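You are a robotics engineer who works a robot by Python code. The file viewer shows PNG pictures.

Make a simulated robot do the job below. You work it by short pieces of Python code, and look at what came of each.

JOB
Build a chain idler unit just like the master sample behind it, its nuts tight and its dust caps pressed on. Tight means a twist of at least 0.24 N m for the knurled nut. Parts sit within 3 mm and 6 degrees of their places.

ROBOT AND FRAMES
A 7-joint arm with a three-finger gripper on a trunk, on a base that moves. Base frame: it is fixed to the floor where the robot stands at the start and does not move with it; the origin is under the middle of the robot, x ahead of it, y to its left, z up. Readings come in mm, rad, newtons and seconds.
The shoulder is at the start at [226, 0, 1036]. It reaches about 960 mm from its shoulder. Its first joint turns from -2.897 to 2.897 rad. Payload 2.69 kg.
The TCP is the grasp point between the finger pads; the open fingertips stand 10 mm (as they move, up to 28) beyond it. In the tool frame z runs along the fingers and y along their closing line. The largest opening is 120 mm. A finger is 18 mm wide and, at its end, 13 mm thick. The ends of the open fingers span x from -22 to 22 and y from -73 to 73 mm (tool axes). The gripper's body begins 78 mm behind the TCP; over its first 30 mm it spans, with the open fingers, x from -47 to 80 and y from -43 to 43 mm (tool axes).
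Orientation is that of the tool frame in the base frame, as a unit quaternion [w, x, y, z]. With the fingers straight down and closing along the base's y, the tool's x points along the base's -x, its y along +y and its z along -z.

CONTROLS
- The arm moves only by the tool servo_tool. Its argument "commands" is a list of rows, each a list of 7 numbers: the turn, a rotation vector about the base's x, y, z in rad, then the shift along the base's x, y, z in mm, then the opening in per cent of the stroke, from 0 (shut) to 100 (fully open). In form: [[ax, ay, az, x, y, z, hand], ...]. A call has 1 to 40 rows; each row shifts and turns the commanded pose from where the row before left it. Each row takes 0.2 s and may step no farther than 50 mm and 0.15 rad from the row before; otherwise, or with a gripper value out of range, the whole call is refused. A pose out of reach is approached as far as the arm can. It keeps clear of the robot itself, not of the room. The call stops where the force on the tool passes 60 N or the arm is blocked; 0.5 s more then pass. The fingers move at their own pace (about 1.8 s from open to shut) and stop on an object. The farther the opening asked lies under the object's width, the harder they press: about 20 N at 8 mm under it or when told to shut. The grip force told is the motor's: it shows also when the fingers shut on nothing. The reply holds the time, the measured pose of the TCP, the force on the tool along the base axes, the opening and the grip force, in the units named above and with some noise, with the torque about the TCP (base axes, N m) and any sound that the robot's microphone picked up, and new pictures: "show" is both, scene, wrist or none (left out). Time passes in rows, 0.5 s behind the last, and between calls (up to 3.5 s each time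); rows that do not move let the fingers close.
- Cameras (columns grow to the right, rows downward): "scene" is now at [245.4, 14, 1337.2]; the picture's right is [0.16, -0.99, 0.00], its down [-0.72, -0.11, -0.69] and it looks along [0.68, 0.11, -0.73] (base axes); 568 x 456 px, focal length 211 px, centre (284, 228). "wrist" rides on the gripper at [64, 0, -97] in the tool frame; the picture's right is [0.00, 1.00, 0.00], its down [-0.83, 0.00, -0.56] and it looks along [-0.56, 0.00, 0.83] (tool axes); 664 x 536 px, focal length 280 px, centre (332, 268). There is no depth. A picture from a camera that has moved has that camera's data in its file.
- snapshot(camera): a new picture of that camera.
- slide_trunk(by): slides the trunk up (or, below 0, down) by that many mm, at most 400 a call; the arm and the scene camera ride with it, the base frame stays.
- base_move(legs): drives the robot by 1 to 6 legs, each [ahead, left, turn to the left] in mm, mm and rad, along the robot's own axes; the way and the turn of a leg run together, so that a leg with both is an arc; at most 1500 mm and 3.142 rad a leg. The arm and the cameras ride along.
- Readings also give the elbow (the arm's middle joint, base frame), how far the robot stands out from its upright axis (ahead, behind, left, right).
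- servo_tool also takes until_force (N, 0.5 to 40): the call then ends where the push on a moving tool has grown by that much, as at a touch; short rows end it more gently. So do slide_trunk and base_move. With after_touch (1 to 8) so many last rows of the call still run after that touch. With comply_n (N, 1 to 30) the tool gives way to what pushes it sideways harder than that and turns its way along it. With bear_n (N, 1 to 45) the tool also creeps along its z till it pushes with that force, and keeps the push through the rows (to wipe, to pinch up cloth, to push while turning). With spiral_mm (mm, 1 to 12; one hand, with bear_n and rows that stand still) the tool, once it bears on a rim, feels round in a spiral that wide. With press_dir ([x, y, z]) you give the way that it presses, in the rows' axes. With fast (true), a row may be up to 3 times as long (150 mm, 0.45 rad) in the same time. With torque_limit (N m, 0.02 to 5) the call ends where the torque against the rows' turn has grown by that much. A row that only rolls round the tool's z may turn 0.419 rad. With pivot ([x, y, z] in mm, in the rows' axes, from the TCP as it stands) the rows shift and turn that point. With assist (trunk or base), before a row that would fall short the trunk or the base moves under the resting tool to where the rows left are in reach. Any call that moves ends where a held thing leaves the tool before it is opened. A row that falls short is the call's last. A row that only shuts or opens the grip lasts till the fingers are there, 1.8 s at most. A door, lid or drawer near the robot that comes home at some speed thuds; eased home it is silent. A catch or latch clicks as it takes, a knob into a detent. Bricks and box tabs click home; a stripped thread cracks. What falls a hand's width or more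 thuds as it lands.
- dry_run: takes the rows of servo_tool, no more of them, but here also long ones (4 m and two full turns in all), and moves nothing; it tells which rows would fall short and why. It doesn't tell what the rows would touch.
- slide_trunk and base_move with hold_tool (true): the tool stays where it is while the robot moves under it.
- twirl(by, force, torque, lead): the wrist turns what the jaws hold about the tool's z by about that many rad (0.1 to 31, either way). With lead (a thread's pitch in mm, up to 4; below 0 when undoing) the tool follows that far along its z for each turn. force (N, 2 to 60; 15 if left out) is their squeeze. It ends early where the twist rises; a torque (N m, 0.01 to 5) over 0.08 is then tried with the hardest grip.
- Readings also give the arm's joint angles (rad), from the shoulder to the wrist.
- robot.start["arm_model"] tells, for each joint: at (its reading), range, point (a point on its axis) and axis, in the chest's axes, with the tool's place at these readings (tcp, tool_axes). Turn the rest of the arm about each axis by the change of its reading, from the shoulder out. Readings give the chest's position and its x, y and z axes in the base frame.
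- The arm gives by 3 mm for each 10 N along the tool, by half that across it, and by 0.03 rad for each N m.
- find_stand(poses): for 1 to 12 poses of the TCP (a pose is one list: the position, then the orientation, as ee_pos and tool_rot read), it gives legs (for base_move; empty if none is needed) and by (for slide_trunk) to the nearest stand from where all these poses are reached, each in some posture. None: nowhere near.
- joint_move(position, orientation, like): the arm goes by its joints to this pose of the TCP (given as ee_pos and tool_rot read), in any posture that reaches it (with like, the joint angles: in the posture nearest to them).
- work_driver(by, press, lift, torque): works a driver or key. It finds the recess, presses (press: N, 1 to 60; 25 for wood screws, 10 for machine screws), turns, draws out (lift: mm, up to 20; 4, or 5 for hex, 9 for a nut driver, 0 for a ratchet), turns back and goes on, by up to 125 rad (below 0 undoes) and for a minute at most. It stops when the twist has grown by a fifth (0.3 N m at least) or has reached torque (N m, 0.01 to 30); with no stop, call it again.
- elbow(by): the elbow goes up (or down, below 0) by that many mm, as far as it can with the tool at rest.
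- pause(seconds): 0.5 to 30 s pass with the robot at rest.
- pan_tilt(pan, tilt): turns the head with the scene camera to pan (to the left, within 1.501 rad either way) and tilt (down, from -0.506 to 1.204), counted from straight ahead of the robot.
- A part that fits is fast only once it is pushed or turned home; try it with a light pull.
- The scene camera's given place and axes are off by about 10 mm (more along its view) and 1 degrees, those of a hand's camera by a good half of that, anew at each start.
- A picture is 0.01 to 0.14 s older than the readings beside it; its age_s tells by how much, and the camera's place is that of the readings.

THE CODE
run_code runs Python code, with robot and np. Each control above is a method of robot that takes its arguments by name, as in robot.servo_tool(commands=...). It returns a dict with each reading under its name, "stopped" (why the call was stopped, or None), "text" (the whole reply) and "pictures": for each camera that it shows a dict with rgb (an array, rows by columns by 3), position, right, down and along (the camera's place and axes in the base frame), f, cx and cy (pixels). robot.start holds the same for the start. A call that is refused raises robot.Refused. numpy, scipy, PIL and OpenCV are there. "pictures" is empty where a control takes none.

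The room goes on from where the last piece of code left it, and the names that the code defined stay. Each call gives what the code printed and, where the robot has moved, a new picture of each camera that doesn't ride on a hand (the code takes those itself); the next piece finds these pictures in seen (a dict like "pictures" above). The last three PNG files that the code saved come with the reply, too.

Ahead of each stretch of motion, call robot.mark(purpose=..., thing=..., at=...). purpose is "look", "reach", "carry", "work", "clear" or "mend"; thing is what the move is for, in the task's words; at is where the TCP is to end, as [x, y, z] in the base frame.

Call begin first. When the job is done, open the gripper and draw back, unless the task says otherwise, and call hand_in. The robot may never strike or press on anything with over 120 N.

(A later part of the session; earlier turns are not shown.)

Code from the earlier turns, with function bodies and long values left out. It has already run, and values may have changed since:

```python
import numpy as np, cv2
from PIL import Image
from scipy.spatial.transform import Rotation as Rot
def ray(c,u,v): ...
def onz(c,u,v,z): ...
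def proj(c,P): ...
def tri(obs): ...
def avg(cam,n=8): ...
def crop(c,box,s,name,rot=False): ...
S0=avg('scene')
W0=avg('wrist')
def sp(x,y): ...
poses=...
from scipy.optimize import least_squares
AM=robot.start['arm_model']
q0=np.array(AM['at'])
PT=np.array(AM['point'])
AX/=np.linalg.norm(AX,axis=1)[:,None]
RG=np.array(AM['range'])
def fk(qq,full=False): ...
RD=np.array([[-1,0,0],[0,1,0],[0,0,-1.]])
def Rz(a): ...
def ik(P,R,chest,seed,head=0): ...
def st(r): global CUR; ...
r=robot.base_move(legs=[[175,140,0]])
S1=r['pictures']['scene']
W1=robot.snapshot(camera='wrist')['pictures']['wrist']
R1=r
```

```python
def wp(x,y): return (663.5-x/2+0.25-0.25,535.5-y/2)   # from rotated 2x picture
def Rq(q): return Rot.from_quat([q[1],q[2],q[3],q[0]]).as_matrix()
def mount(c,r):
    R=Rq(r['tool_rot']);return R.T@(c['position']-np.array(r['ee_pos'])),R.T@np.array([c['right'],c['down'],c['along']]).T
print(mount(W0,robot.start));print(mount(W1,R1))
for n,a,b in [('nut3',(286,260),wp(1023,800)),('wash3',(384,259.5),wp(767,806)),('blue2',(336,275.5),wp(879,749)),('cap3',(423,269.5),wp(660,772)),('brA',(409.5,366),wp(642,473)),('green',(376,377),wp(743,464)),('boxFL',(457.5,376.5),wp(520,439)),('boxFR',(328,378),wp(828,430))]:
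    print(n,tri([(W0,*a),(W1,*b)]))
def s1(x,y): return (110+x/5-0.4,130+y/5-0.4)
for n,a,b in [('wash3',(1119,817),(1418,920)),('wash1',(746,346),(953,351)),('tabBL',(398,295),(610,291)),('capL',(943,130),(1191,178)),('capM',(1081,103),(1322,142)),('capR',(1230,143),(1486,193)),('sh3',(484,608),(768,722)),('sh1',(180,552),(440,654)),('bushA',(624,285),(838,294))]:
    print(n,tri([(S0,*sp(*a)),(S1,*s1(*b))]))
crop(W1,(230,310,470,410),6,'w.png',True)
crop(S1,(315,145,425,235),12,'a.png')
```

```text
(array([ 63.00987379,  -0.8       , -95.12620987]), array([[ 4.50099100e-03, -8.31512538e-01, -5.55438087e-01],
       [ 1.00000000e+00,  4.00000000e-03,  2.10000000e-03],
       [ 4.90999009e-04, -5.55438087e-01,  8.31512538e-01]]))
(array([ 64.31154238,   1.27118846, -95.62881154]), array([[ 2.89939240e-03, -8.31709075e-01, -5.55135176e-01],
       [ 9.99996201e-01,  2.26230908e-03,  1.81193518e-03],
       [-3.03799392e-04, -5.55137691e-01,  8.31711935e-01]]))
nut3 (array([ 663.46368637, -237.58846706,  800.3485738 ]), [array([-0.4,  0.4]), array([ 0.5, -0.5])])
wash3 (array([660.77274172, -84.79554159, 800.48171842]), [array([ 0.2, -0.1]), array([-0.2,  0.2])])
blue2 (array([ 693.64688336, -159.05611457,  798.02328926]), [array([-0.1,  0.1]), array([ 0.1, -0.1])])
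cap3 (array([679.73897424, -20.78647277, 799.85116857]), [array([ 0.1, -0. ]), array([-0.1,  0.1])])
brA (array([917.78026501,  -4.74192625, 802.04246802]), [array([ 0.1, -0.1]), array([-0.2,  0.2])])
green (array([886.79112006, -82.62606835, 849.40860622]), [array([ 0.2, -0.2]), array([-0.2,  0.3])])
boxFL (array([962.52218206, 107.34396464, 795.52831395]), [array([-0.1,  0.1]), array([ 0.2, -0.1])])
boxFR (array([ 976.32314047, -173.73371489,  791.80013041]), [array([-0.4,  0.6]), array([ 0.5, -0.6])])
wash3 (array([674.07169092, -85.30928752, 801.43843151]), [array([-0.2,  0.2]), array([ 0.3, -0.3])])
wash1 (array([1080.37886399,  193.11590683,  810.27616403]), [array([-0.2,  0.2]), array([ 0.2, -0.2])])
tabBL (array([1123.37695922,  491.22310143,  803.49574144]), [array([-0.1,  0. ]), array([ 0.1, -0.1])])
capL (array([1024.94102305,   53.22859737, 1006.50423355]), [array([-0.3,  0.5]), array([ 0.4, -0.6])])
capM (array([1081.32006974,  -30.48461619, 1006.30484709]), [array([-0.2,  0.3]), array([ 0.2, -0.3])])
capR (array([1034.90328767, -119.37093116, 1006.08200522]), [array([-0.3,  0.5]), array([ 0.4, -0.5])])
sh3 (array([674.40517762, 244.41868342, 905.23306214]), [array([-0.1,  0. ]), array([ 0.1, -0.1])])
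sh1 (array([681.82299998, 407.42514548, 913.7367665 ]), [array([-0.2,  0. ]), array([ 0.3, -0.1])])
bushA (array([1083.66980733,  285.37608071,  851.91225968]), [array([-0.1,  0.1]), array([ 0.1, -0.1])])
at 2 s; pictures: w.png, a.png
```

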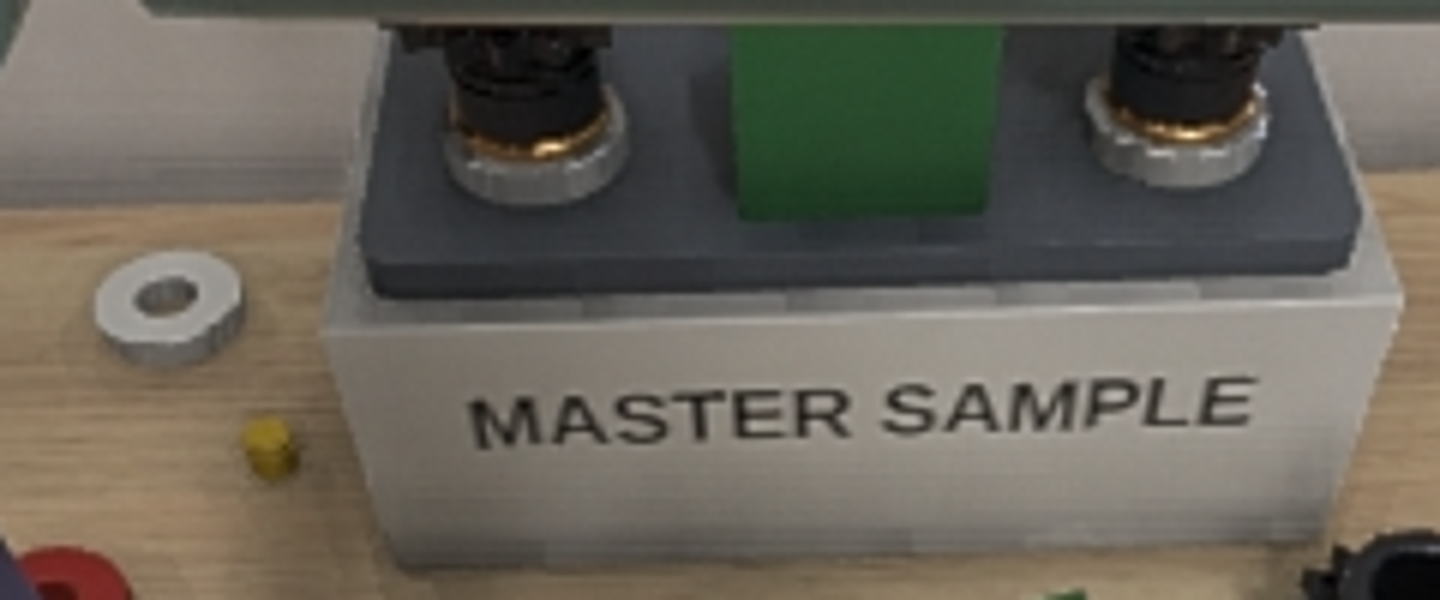

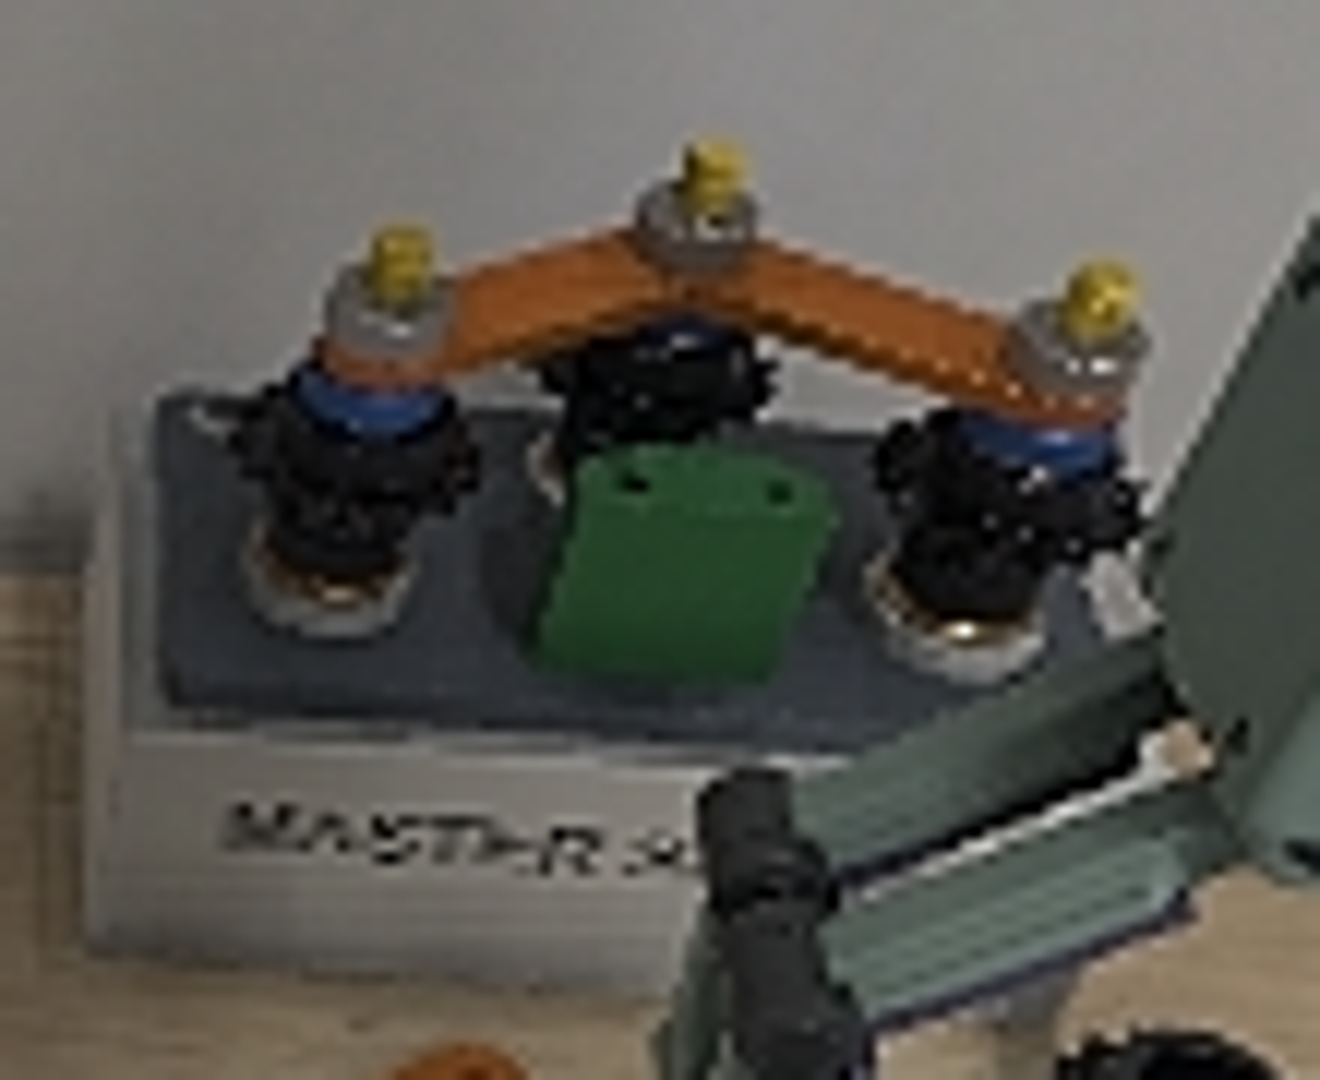

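```python
from scipy.spatial.transform import Slerp
from scipy.interpolate import CubicSpline, PchipInterpolator
VIEWS={'W0':W0,'W1':W1}
MS=[mount(W0,robot.start),mount(W1,R1)]
def camR(c):
    M=np.array([c['right'],c['down'],c['along']]).T;U,_,Vt=np.linalg.svd(M);return U@Vt
def mnt():
    return np.mean([m[0] for m in MS],0),Rot.from_matrix(np.array([m[1] for m in MS])).mean().as_matrix()
def toolpose(c):
    t,M=mnt();R=camR(c)@M.T;return c['position']-R@t,R
WC=W1
def ori(yaw=0,pitch=0): return Rz(np.radians(yaw))@Rot.from_rotvec([0,-np.radians(pitch),0]).as_matrix()@RD
GRIP=100.
def plan(wps,grip=None,v=32,w=0.11,gs=(0,1),start=None,nmin=2,rad=0.5):
    # wps: list of (pos,R or None); corners are rounded, the pace eases in and out
    P0,R0=start if start is not None else toolpose(WC)
    Ps=[P0]+[np.array(p,float) for p,_ in wps];Rs=[R0]
    for _,R in wps: Rs.append(Rs[-1] if R is None else R)
    seg=[max(np.linalg.norm(Ps[i+1]-Ps[i])/v,Rot.from_matrix(Rs[i+1]@Rs[i].T).magnitude()/w,1e-3) for i in range(len(wps))]
    s=np.r_[0,np.cumsum(seg)];L=s[-1]
    n=max(nmin,int(np.ceil(L+1.5)))
    vel=np.minimum(1,np.minimum((np.arange(n)+.8)/2,(n-np.arange(n)-.4)/2.2));u=np.r_[0,np.cumsum(vel)];u=np.minimum(u/u[-1]*L,L)
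    f=PchipInterpolator(s,np.array(Ps)) if len(wps)>1 else (lambda x:Ps[0]+np.outer(x/L,Ps[1]-Ps[0]))
    PP=f(u);RR=Slerp(s,Rot.from_matrix(np.array(Rs)))(u)
    g1=GRIP if grip is None else grip/1.2
    rows=[]
    for i in range(n):
        a=np.clip(((i+1)/n-gs[0])/(gs[1]-gs[0]),0,1)
        rows.append([*map(float,(RR[i+1]*RR[i].inv()).as_rotvec()),*map(float,PP[i+1]-PP[i]),float(GRIP+(g1-GRIP)*a)])
    return rows
def after(r,name=None):
    global WC
    st(r)
    WC=r['pictures']['wrist'] if 'wrist' in r.get('pictures',{}) else robot.snapshot(camera='wrist')['pictures']['wrist']
    WC['gap']=r['finger_gap'];MS.append(mount(WC,r))
    if name: VIEWS[name]=WC
    P,R=toolpose(WC);print('  tool',P.round(2),'z',R[:,2].round(4),'yaw',round(np.degrees(np.arctan2(-R[0,1],R[1,1])),2),'j',r['joint angles'])
    for l in r['text'].split('\n'):
        if l.split(':')[0] not in ('time','ee_pos','tool_rot','force','ft_torque','finger_gap','finger_force','joint angles','elbow','trunk travel left (down, up)','robot x, y, heading','stands out','chest position','chest axes','head pan, tilt'): print('  >',l)
    return r
def run(rows,name=None,**kw):
    global GRIP
    r=robot.servo_tool(commands=rows,show='wrist',**kw);GRIP=rows[-1][6]
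    return after(r,name)
def show(c=None,name='w.png',box=(0,130,664,536),s=2.4):
    c=c or WC
    im=Image.fromarray(c['rgb'][::-1,::-1]).crop(box);im.resize((int(im.width*s),int(im.height*s)),Image.BICUBIC).save(name)
rows=plan([((915,60,990),ori(-28,28))])
print(robot.dry_run(commands=rows)['text'])
robot.mark(purpose='look',thing='master sample',at=[915,60,990])
r=run(rows+[[0,0,0,0,0,0,100]],'M1')
show()
```

```text
every row is in reach
t 4.5 pos [914.1, 61.1, 990.5] q [0.233, 0.233, 0.942, -0.059] F [0.4, -0.1, 0.1] T [-0.01, 0.0, 0.01] gap 120.0 ff 0.1  
  tool [914.88  61.84 991.57] z [ 0.412  -0.2213 -0.8839] yaw -27.87 j [1.147, 1.897, -1.323, 2.007, -1.649, 1.562, -1.754]
  > joints allow a turn about the tool's z of: [4.712, -1.222]
at 4 s; pictures: scene, w.png
```

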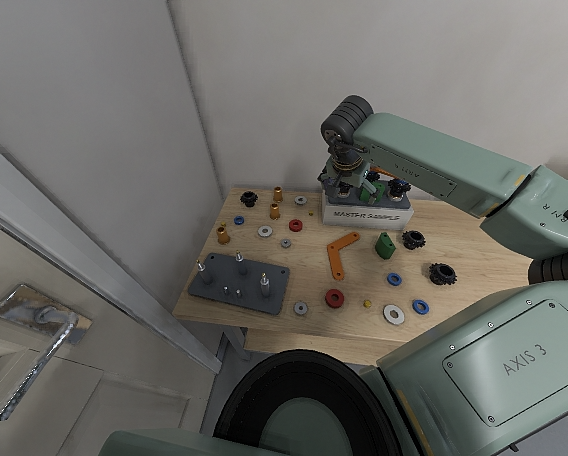

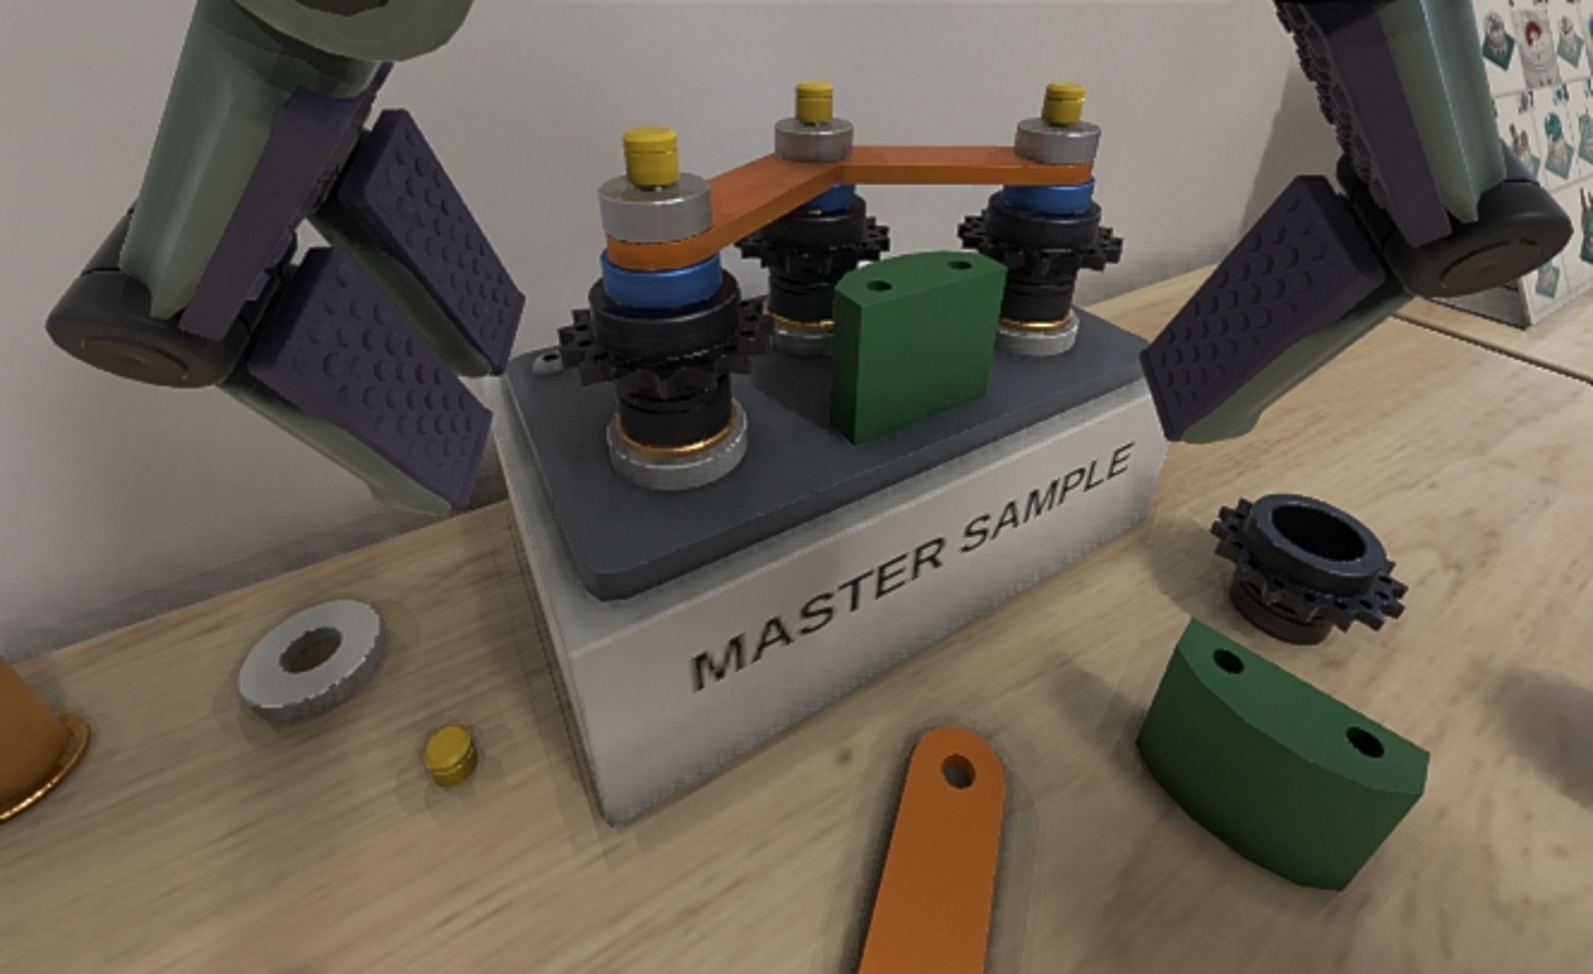

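```python
show(box=(215,150,485,350),s=6)
show(name='a.png',box=(460,320,620,510),s=6)
```

```text
at 4 s; pictures: w.png, a.png
```

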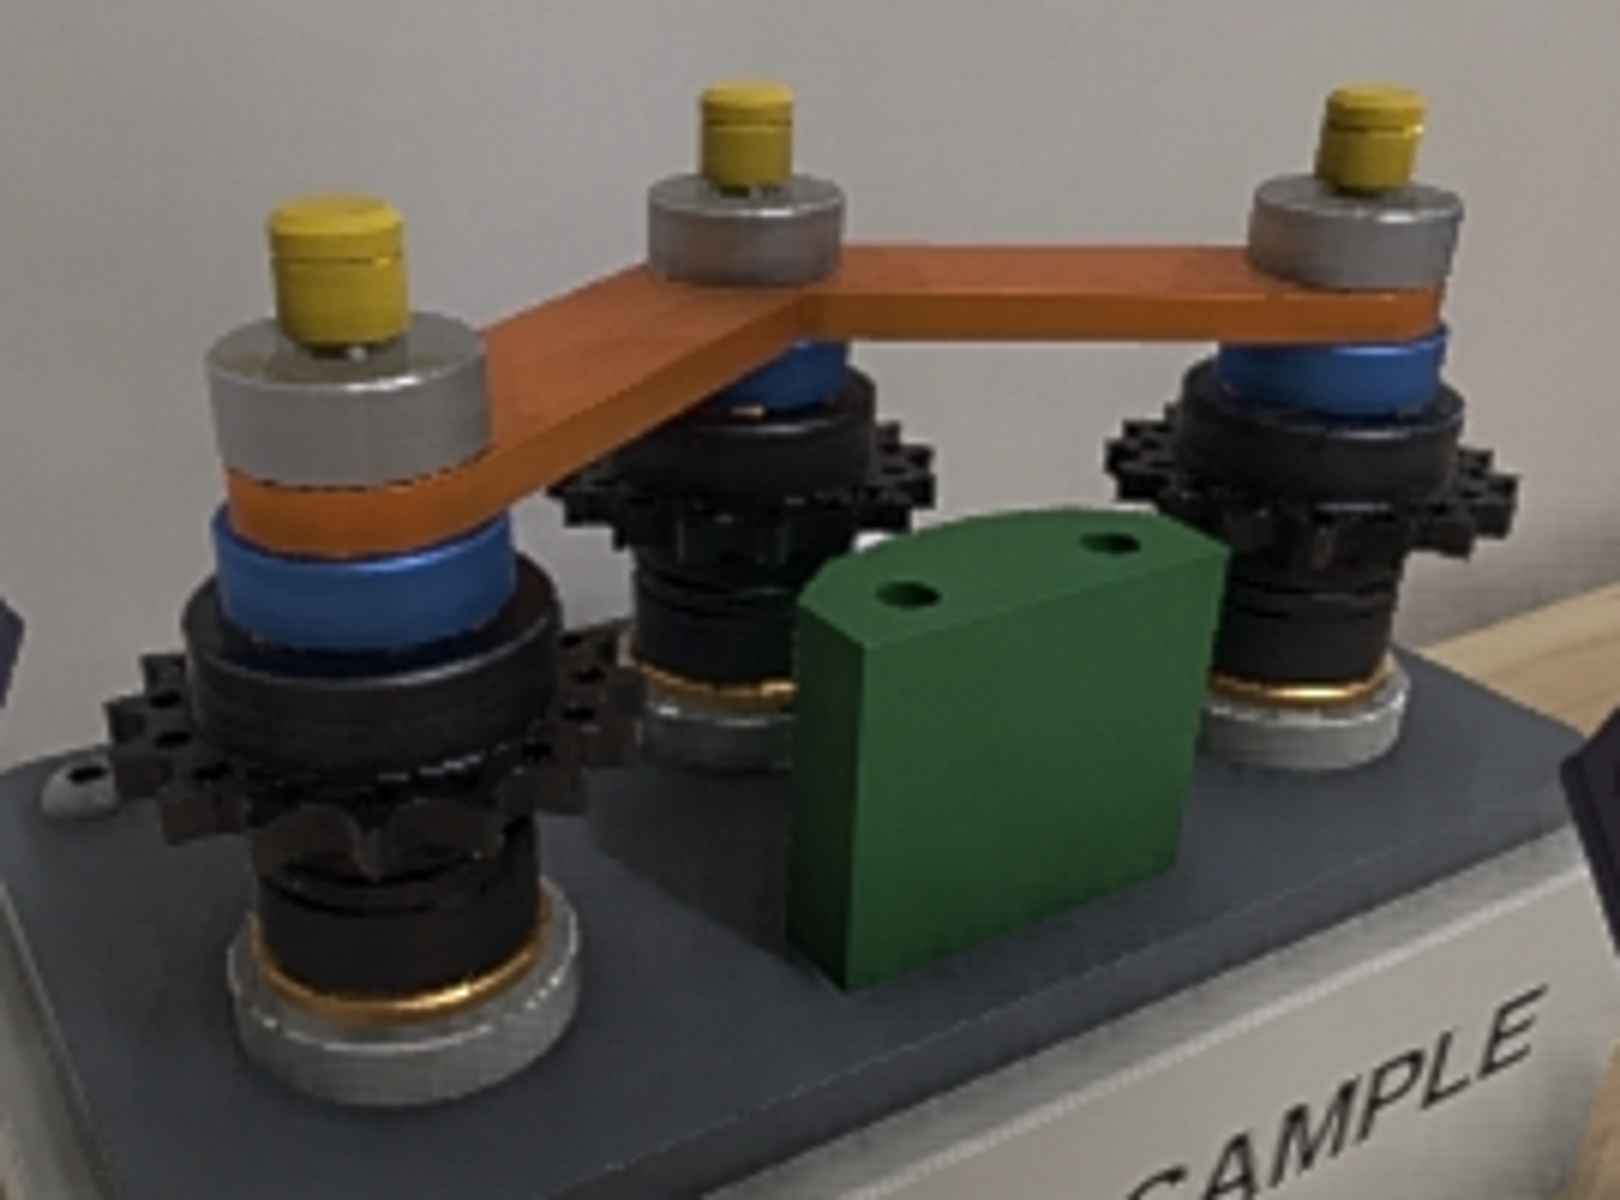

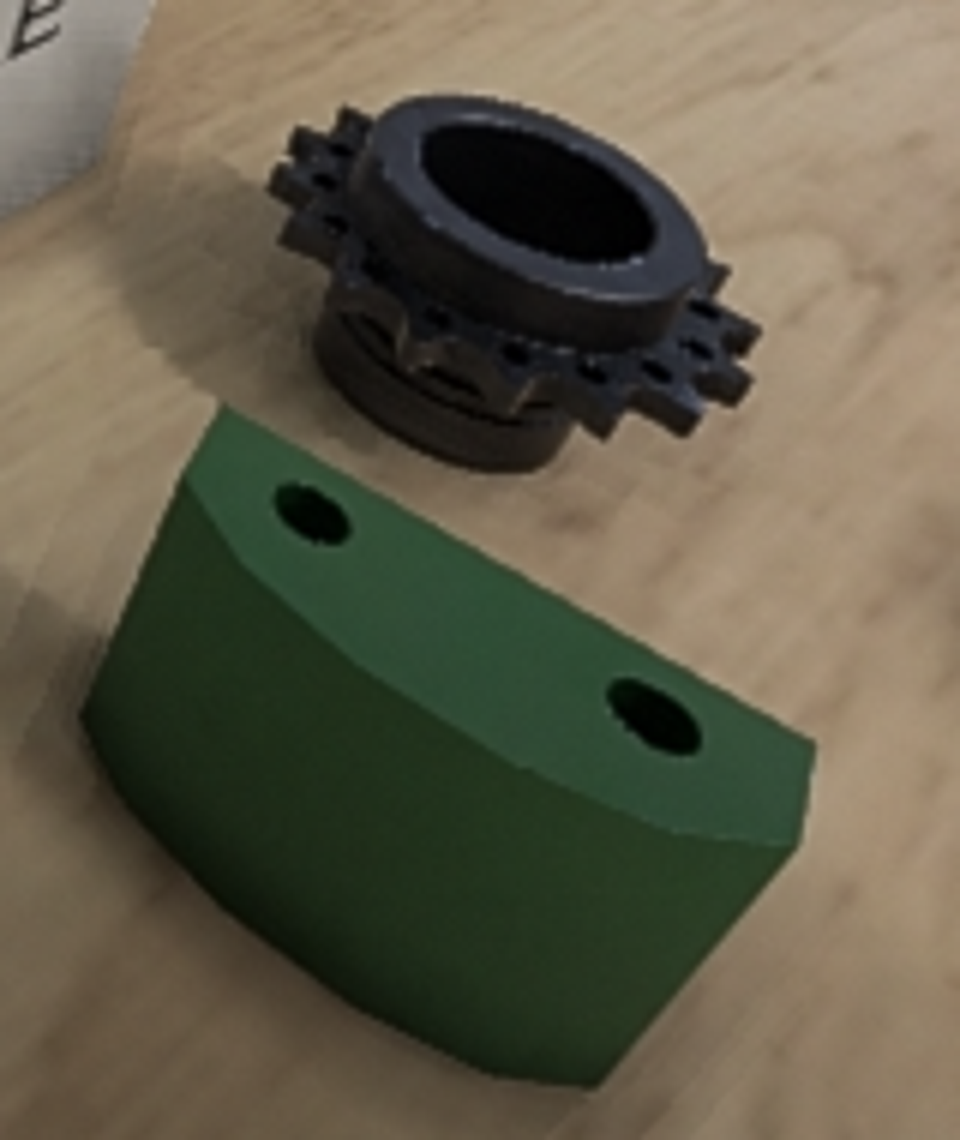

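```python
def zoom(c,box,s,name,grid=10,gam=1.0,pts=None,curves=None):
    # box in raw pixel coords of the raw picture; shown un-rotated with a tick grid
    from PIL import ImageDraw
    a=c['rgb'].astype(float)/255;a=(a**gam*255).astype(np.uint8)
    im=Image.fromarray(a).crop(box);im=im.resize((im.width*s,im.height*s),Image.BICUBIC);d=ImageDraw.Draw(im)
    T=lambda u,v:((u-box[0]+.5)*s,(v-box[1]+.5)*s)
    if grid:
        for u in range((box[0]//grid+1)*grid,box[2],grid):
            x=T(u,0)[0];d.line([x,0,x,8],fill='red');d.text((x+2,8),str(u),fill='red')
        for v in range((box[1]//grid+1)*grid,box[3],grid):
            y=T(0,v)[1];d.line([0,y,8,y],fill='red');d.text((10,y-5),str(v),fill='red')
    for p in (pts if pts is not None else []):
        x,y=T(*p);d.ellipse([x-1.5,y-1.5,x+1.5,y+1.5],fill=(0,255,0))
    for cu in (curves or []):
        d.line([T(*p) for p in cu],fill=(0,255,255),width=1)
    im.save(name);return im
zoom(W1,(435,180,575,370),7,'a.png',gam=0.6)
zoom(W1,(70,210,200,345),8,'w.png',gam=0.6)
print([m[0].round(2) for m in MS])
```

```text
[array([ 63.01,  -0.8 , -95.13]), array([ 64.31,   1.27, -95.63]), array([ 62.59,   1.95, -96.47])]
at 4 s; pictures: a.png, w.png
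```

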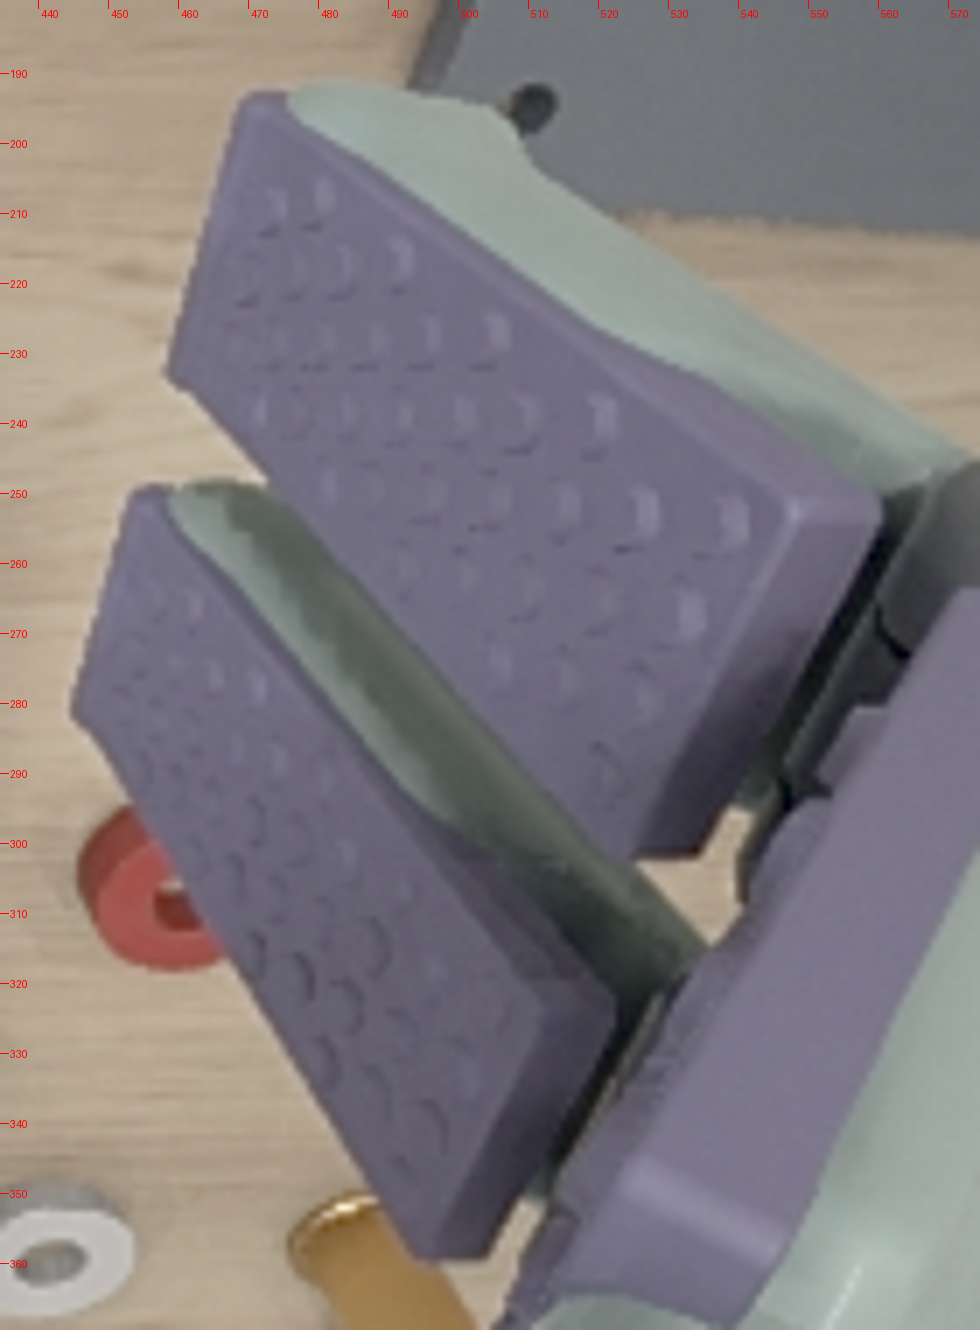

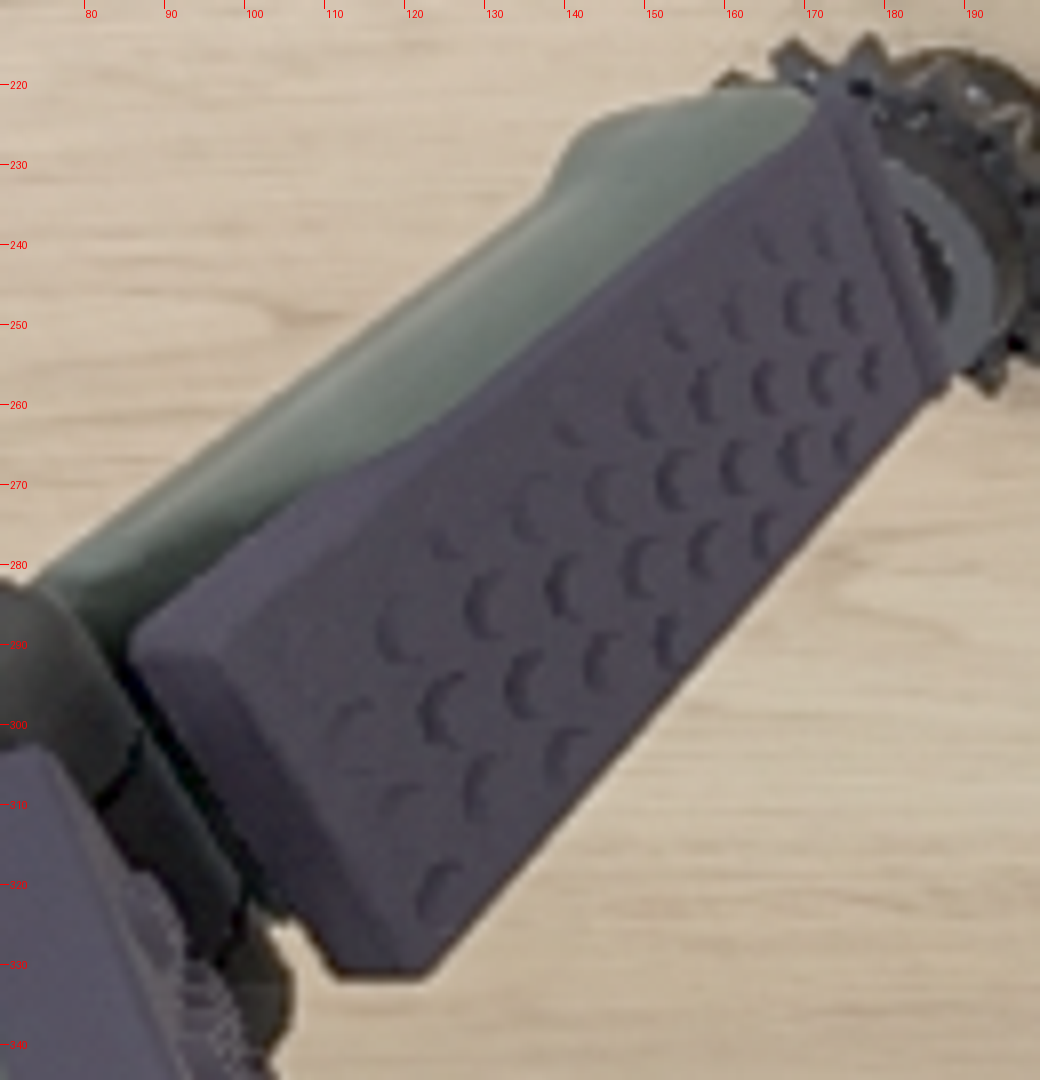

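```python
t_,M_=mnt();print(t_,M_.round(4))
CT={'position':t_,'right':M_[:,0],'down':M_[:,1],'along':M_[:,2],'f':W1['f'],'cx':332,'cy':268}
FP=[('A',469,193,60),('A',458.3,233.5,60),('A',548,251.5,60),('B',453.3,249.5,60),('B',444.7,281,60),('B',511.5,321,60),('B',494.5,359,60),('S',175.5,222,-60),('S',188.3,258,-60),('S',97.5,291,-60),('S',122,331.5,-60)]
for n,u,v,y in FP:
    o,d=ray(CT,u+.5,v+.5);print(n,(o+d*(y-o[1])/d[1]).round(1))
```

```text
[ 63.30360295   0.80569091 -95.74177843] [[ 3.600e-03 -8.314e-01 -5.557e-01]
 [ 1.000e+00  3.300e-03  1.400e-03]
 [ 7.000e-04 -5.557e-01  8.314e-01]]
A [23.3 60.  22.1]
A [ 4.3 60.  21.4]
A [ 24.7  60.  -29.8]
B [-4.5 60.  21.8]
B [-23.3  60.   21.5]
B [ -2.   60.  -29.2]
B [-20.2  60.  -30. ]
S [ 17.2 -60.    4.8]
S [  0.3 -60.    5.4]
S [ 17.5 -60.  -38.7]
S [  2.4 -60.  -38.5]
at 4 s; pictures: none, as the robot has not moved
```

```python
# pixel coordinates: index convention (pixel centre = integer); principal point = cx-0.5
CAL=np.zeros(6);ZT=792.;DP={}
def cam(c,cal=None,dp=None):
    cal=CAL if cal is None else cal
    R=camR(c);p=np.array(c['position'],float)
    if dp is None: dp=c.get('dp')
    if dp is not None:
        p=p+dp[:3];R=Rot.from_rotvec(dp[3:]).as_matrix()@R
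    p=p+R@cal[:3];R=R@Rot.from_rotvec(cal[3:6]).as_matrix()
    return {'position':p,'right':R[:,0],'down':R[:,1],'along':R[:,2],'f':c['f'],'cx':c['cx']-.5,'cy':c['cy']-.5,'rgb':c.get('rgb')}
def bp(k,uv,z):
    uv=np.asarray(uv,float);d=k['along']+np.multiply.outer((uv[...,0]-k['cx'])/k['f'],k['right'])+np.multiply.outer((uv[...,1]-k['cy'])/k['f'],k['down'])
    return k['position']+d*((z-k['position'][2])/d[...,2])[...,None]
def woodmask(rgb):
    h=cv2.cvtColor(cv2.GaussianBlur(rgb,(0,0),1),cv2.COLOR_RGB2HSV)
    return ((h[...,0]>=10)&(h[...,0]<=22)&(h[...,1]>45)&(h[...,1]<135)&(h[...,2]>70)).astype(np.uint8)
RES=0.7;GX=np.arange(600,1120,RES);GY=np.arange(-400,470,RES)
def ortho(c,z=None):
    k=cam(c);X,Y=np.meshgrid(GX,GY,indexing='ij');P=np.stack([X,Y,np.full_like(X,ZT if z is None else z)],-1)
    uv=proj(k,P).astype(np.float32);front=((P-k['position'])@k['along'])>20
    g=np.log(c['rgb'].astype(np.float32).mean(2)+5)
    o=cv2.remap(g,uv[...,0],uv[...,1],cv2.INTER_CUBIC)
    m=cv2.remap(cv2.erode(woodmask(c['rgb']),np.ones((5,5))),uv[...,0],uv[...,1],cv2.INTER_NEAREST)*front
    m=m.astype(np.float32)
    o=cv2.GaussianBlur(o,(0,0),1.2)-cv2.GaussianBlur(o*m,(0,0),5)/(cv2.GaussianBlur(m,(0,0),5)+1e-4)
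    return (o*m).astype(np.float32),m
def match(ca,cb,h=24,sr=14,thr=.6):
    a,ma=ortho(ca);b,mb=ortho(cb);out=[];ka,kb=cam(ca),cam(cb)
    for i in range(h+sr,len(GX)-h-sr,h):
        for j in range(h+sr,len(GY)-h-sr,h):
            if ma[i-h:i+h+1,j-h:j+h+1].mean()<.97 or mb[i-h:i+h+1,j-h:j+h+1].mean()<.95: continue
            n=cv2.matchTemplate(b[i-h-sr:i+h+sr+1,j-h-sr:j+h+sr+1],a[i-h:i+h+1,j-h:j+h+1],cv2.TM_CCOEFF_NORMED)
            y,x=np.unravel_index(n.argmax(),n.shape)
            if n[y,x]<thr or min(x,y)<1 or max(x,y)>2*sr-1: continue
            H=np.array([[n[y+1,x]+n[y-1,x]-2*n[y,x],(n[y+1,x+1]+n[y-1,x-1]-n[y+1,x-1]-n[y-1,x+1])/4],[0,n[y,x+1]+n[y,x-1]-2*n[y,x]]]);H[1,0]=H[0,1]
            if np.linalg.eigvalsh(H).max()>-0.003: continue
            d=-np.linalg.solve(H,[(n[y+1,x]-n[y-1,x])/2,(n[y,x+1]-n[y,x-1])/2])
            if abs(d).max()>1.2: continue
            Pa=np.array([GX[i],GY[j],ZT]);Pb=Pa+[(y-sr+d[0])*RES,(x-sr+d[1])*RES,0]
            out.append(np.r_[proj(ka,Pa),proj(kb,Pb),(Pb-Pa)[:2]])
    return np.array(out)
def finger_res(cal,fp):
    t_,M_=mnt();c={'position':t_,'right':M_[:,0],'down':M_[:,1],'along':M_[:,2],'f':W1['f'],'cx':332,'cy':268};k=cam(c,cal)
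    w,wb,a,zt,zb=fp
    P=np.array([[a+w,60,zt],[a-w,60,zt],[a+wb,60,zb],[-a+w,60,zt],[-a-w,60,zt],[-a+wb,60,zb],[-a-wb,60,zb],[w,-60,zt],[-w,-60,zt],[wb,-60,zb],[-wb,-60,zb]])
    return (proj(k,P)-np.array([[u,v] for _,u,v,_ in FP])).ravel()
s=least_squares(lambda x:np.r_[finger_res(x[:6],x[6:]),x[:3]/8,x[3:6]/.02],np.r_[np.zeros(6),9,9,13,12,-34]);print(s.x.round(4),s.fun.round(1))
CAL=s.x[:6].copy();FPAR=s.x[6:]
MT={}
for a,b in [('W0','W1'),('W1','M1'),('W0','M1')]:
    m=match(VIEWS[a],VIEWS[b]);MT[a,b]=m;print(a,b,len(m),np.median(m[:,4:],0) if len(m) else '',m[:,4:].std(0) if len(m) else '')
```

```text
[ 2.27470e+00  6.59970e+00  4.40940e+00  2.60000e-02  1.49000e-02
  2.40000e-03  8.75570e+00  8.26490e+00  1.25726e+01  1.39507e+01
 -3.29121e+01] [ 0.3  0.2 -0.  -0.4 -1.5 -0.5  0.7 -0.9  0.4 -0.3  0.6  1.8  0.3 -0.1
  0.2 -0.6 -1.5 -0.3  1.  -1.  -0.2  1.6  0.3  0.8  0.6  1.3  0.7  0.1]
W0 W1 238 [3.84778241 1.8026404 ] [1.63528962 0.81110063]
W1 M1 4 [ 8.9559317 -2.9072619] [0.45800835 1.57002696]
W0 M1 0
at 4 s; pictures: none, as the robot has not moved
```

```python
zoom(W1,(220,250,470,400),6,'a.png',gam=0.8)
zoom(VIEWS['M1'],(50,20,330,170),6,'w.png',gam=0.7)
zoom(VIEWS['M1'],(330,50,580,270),6,'b.png',gam=0.7)
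```

```text
at 4 s; pictures: a.png, w.png, b.png
```

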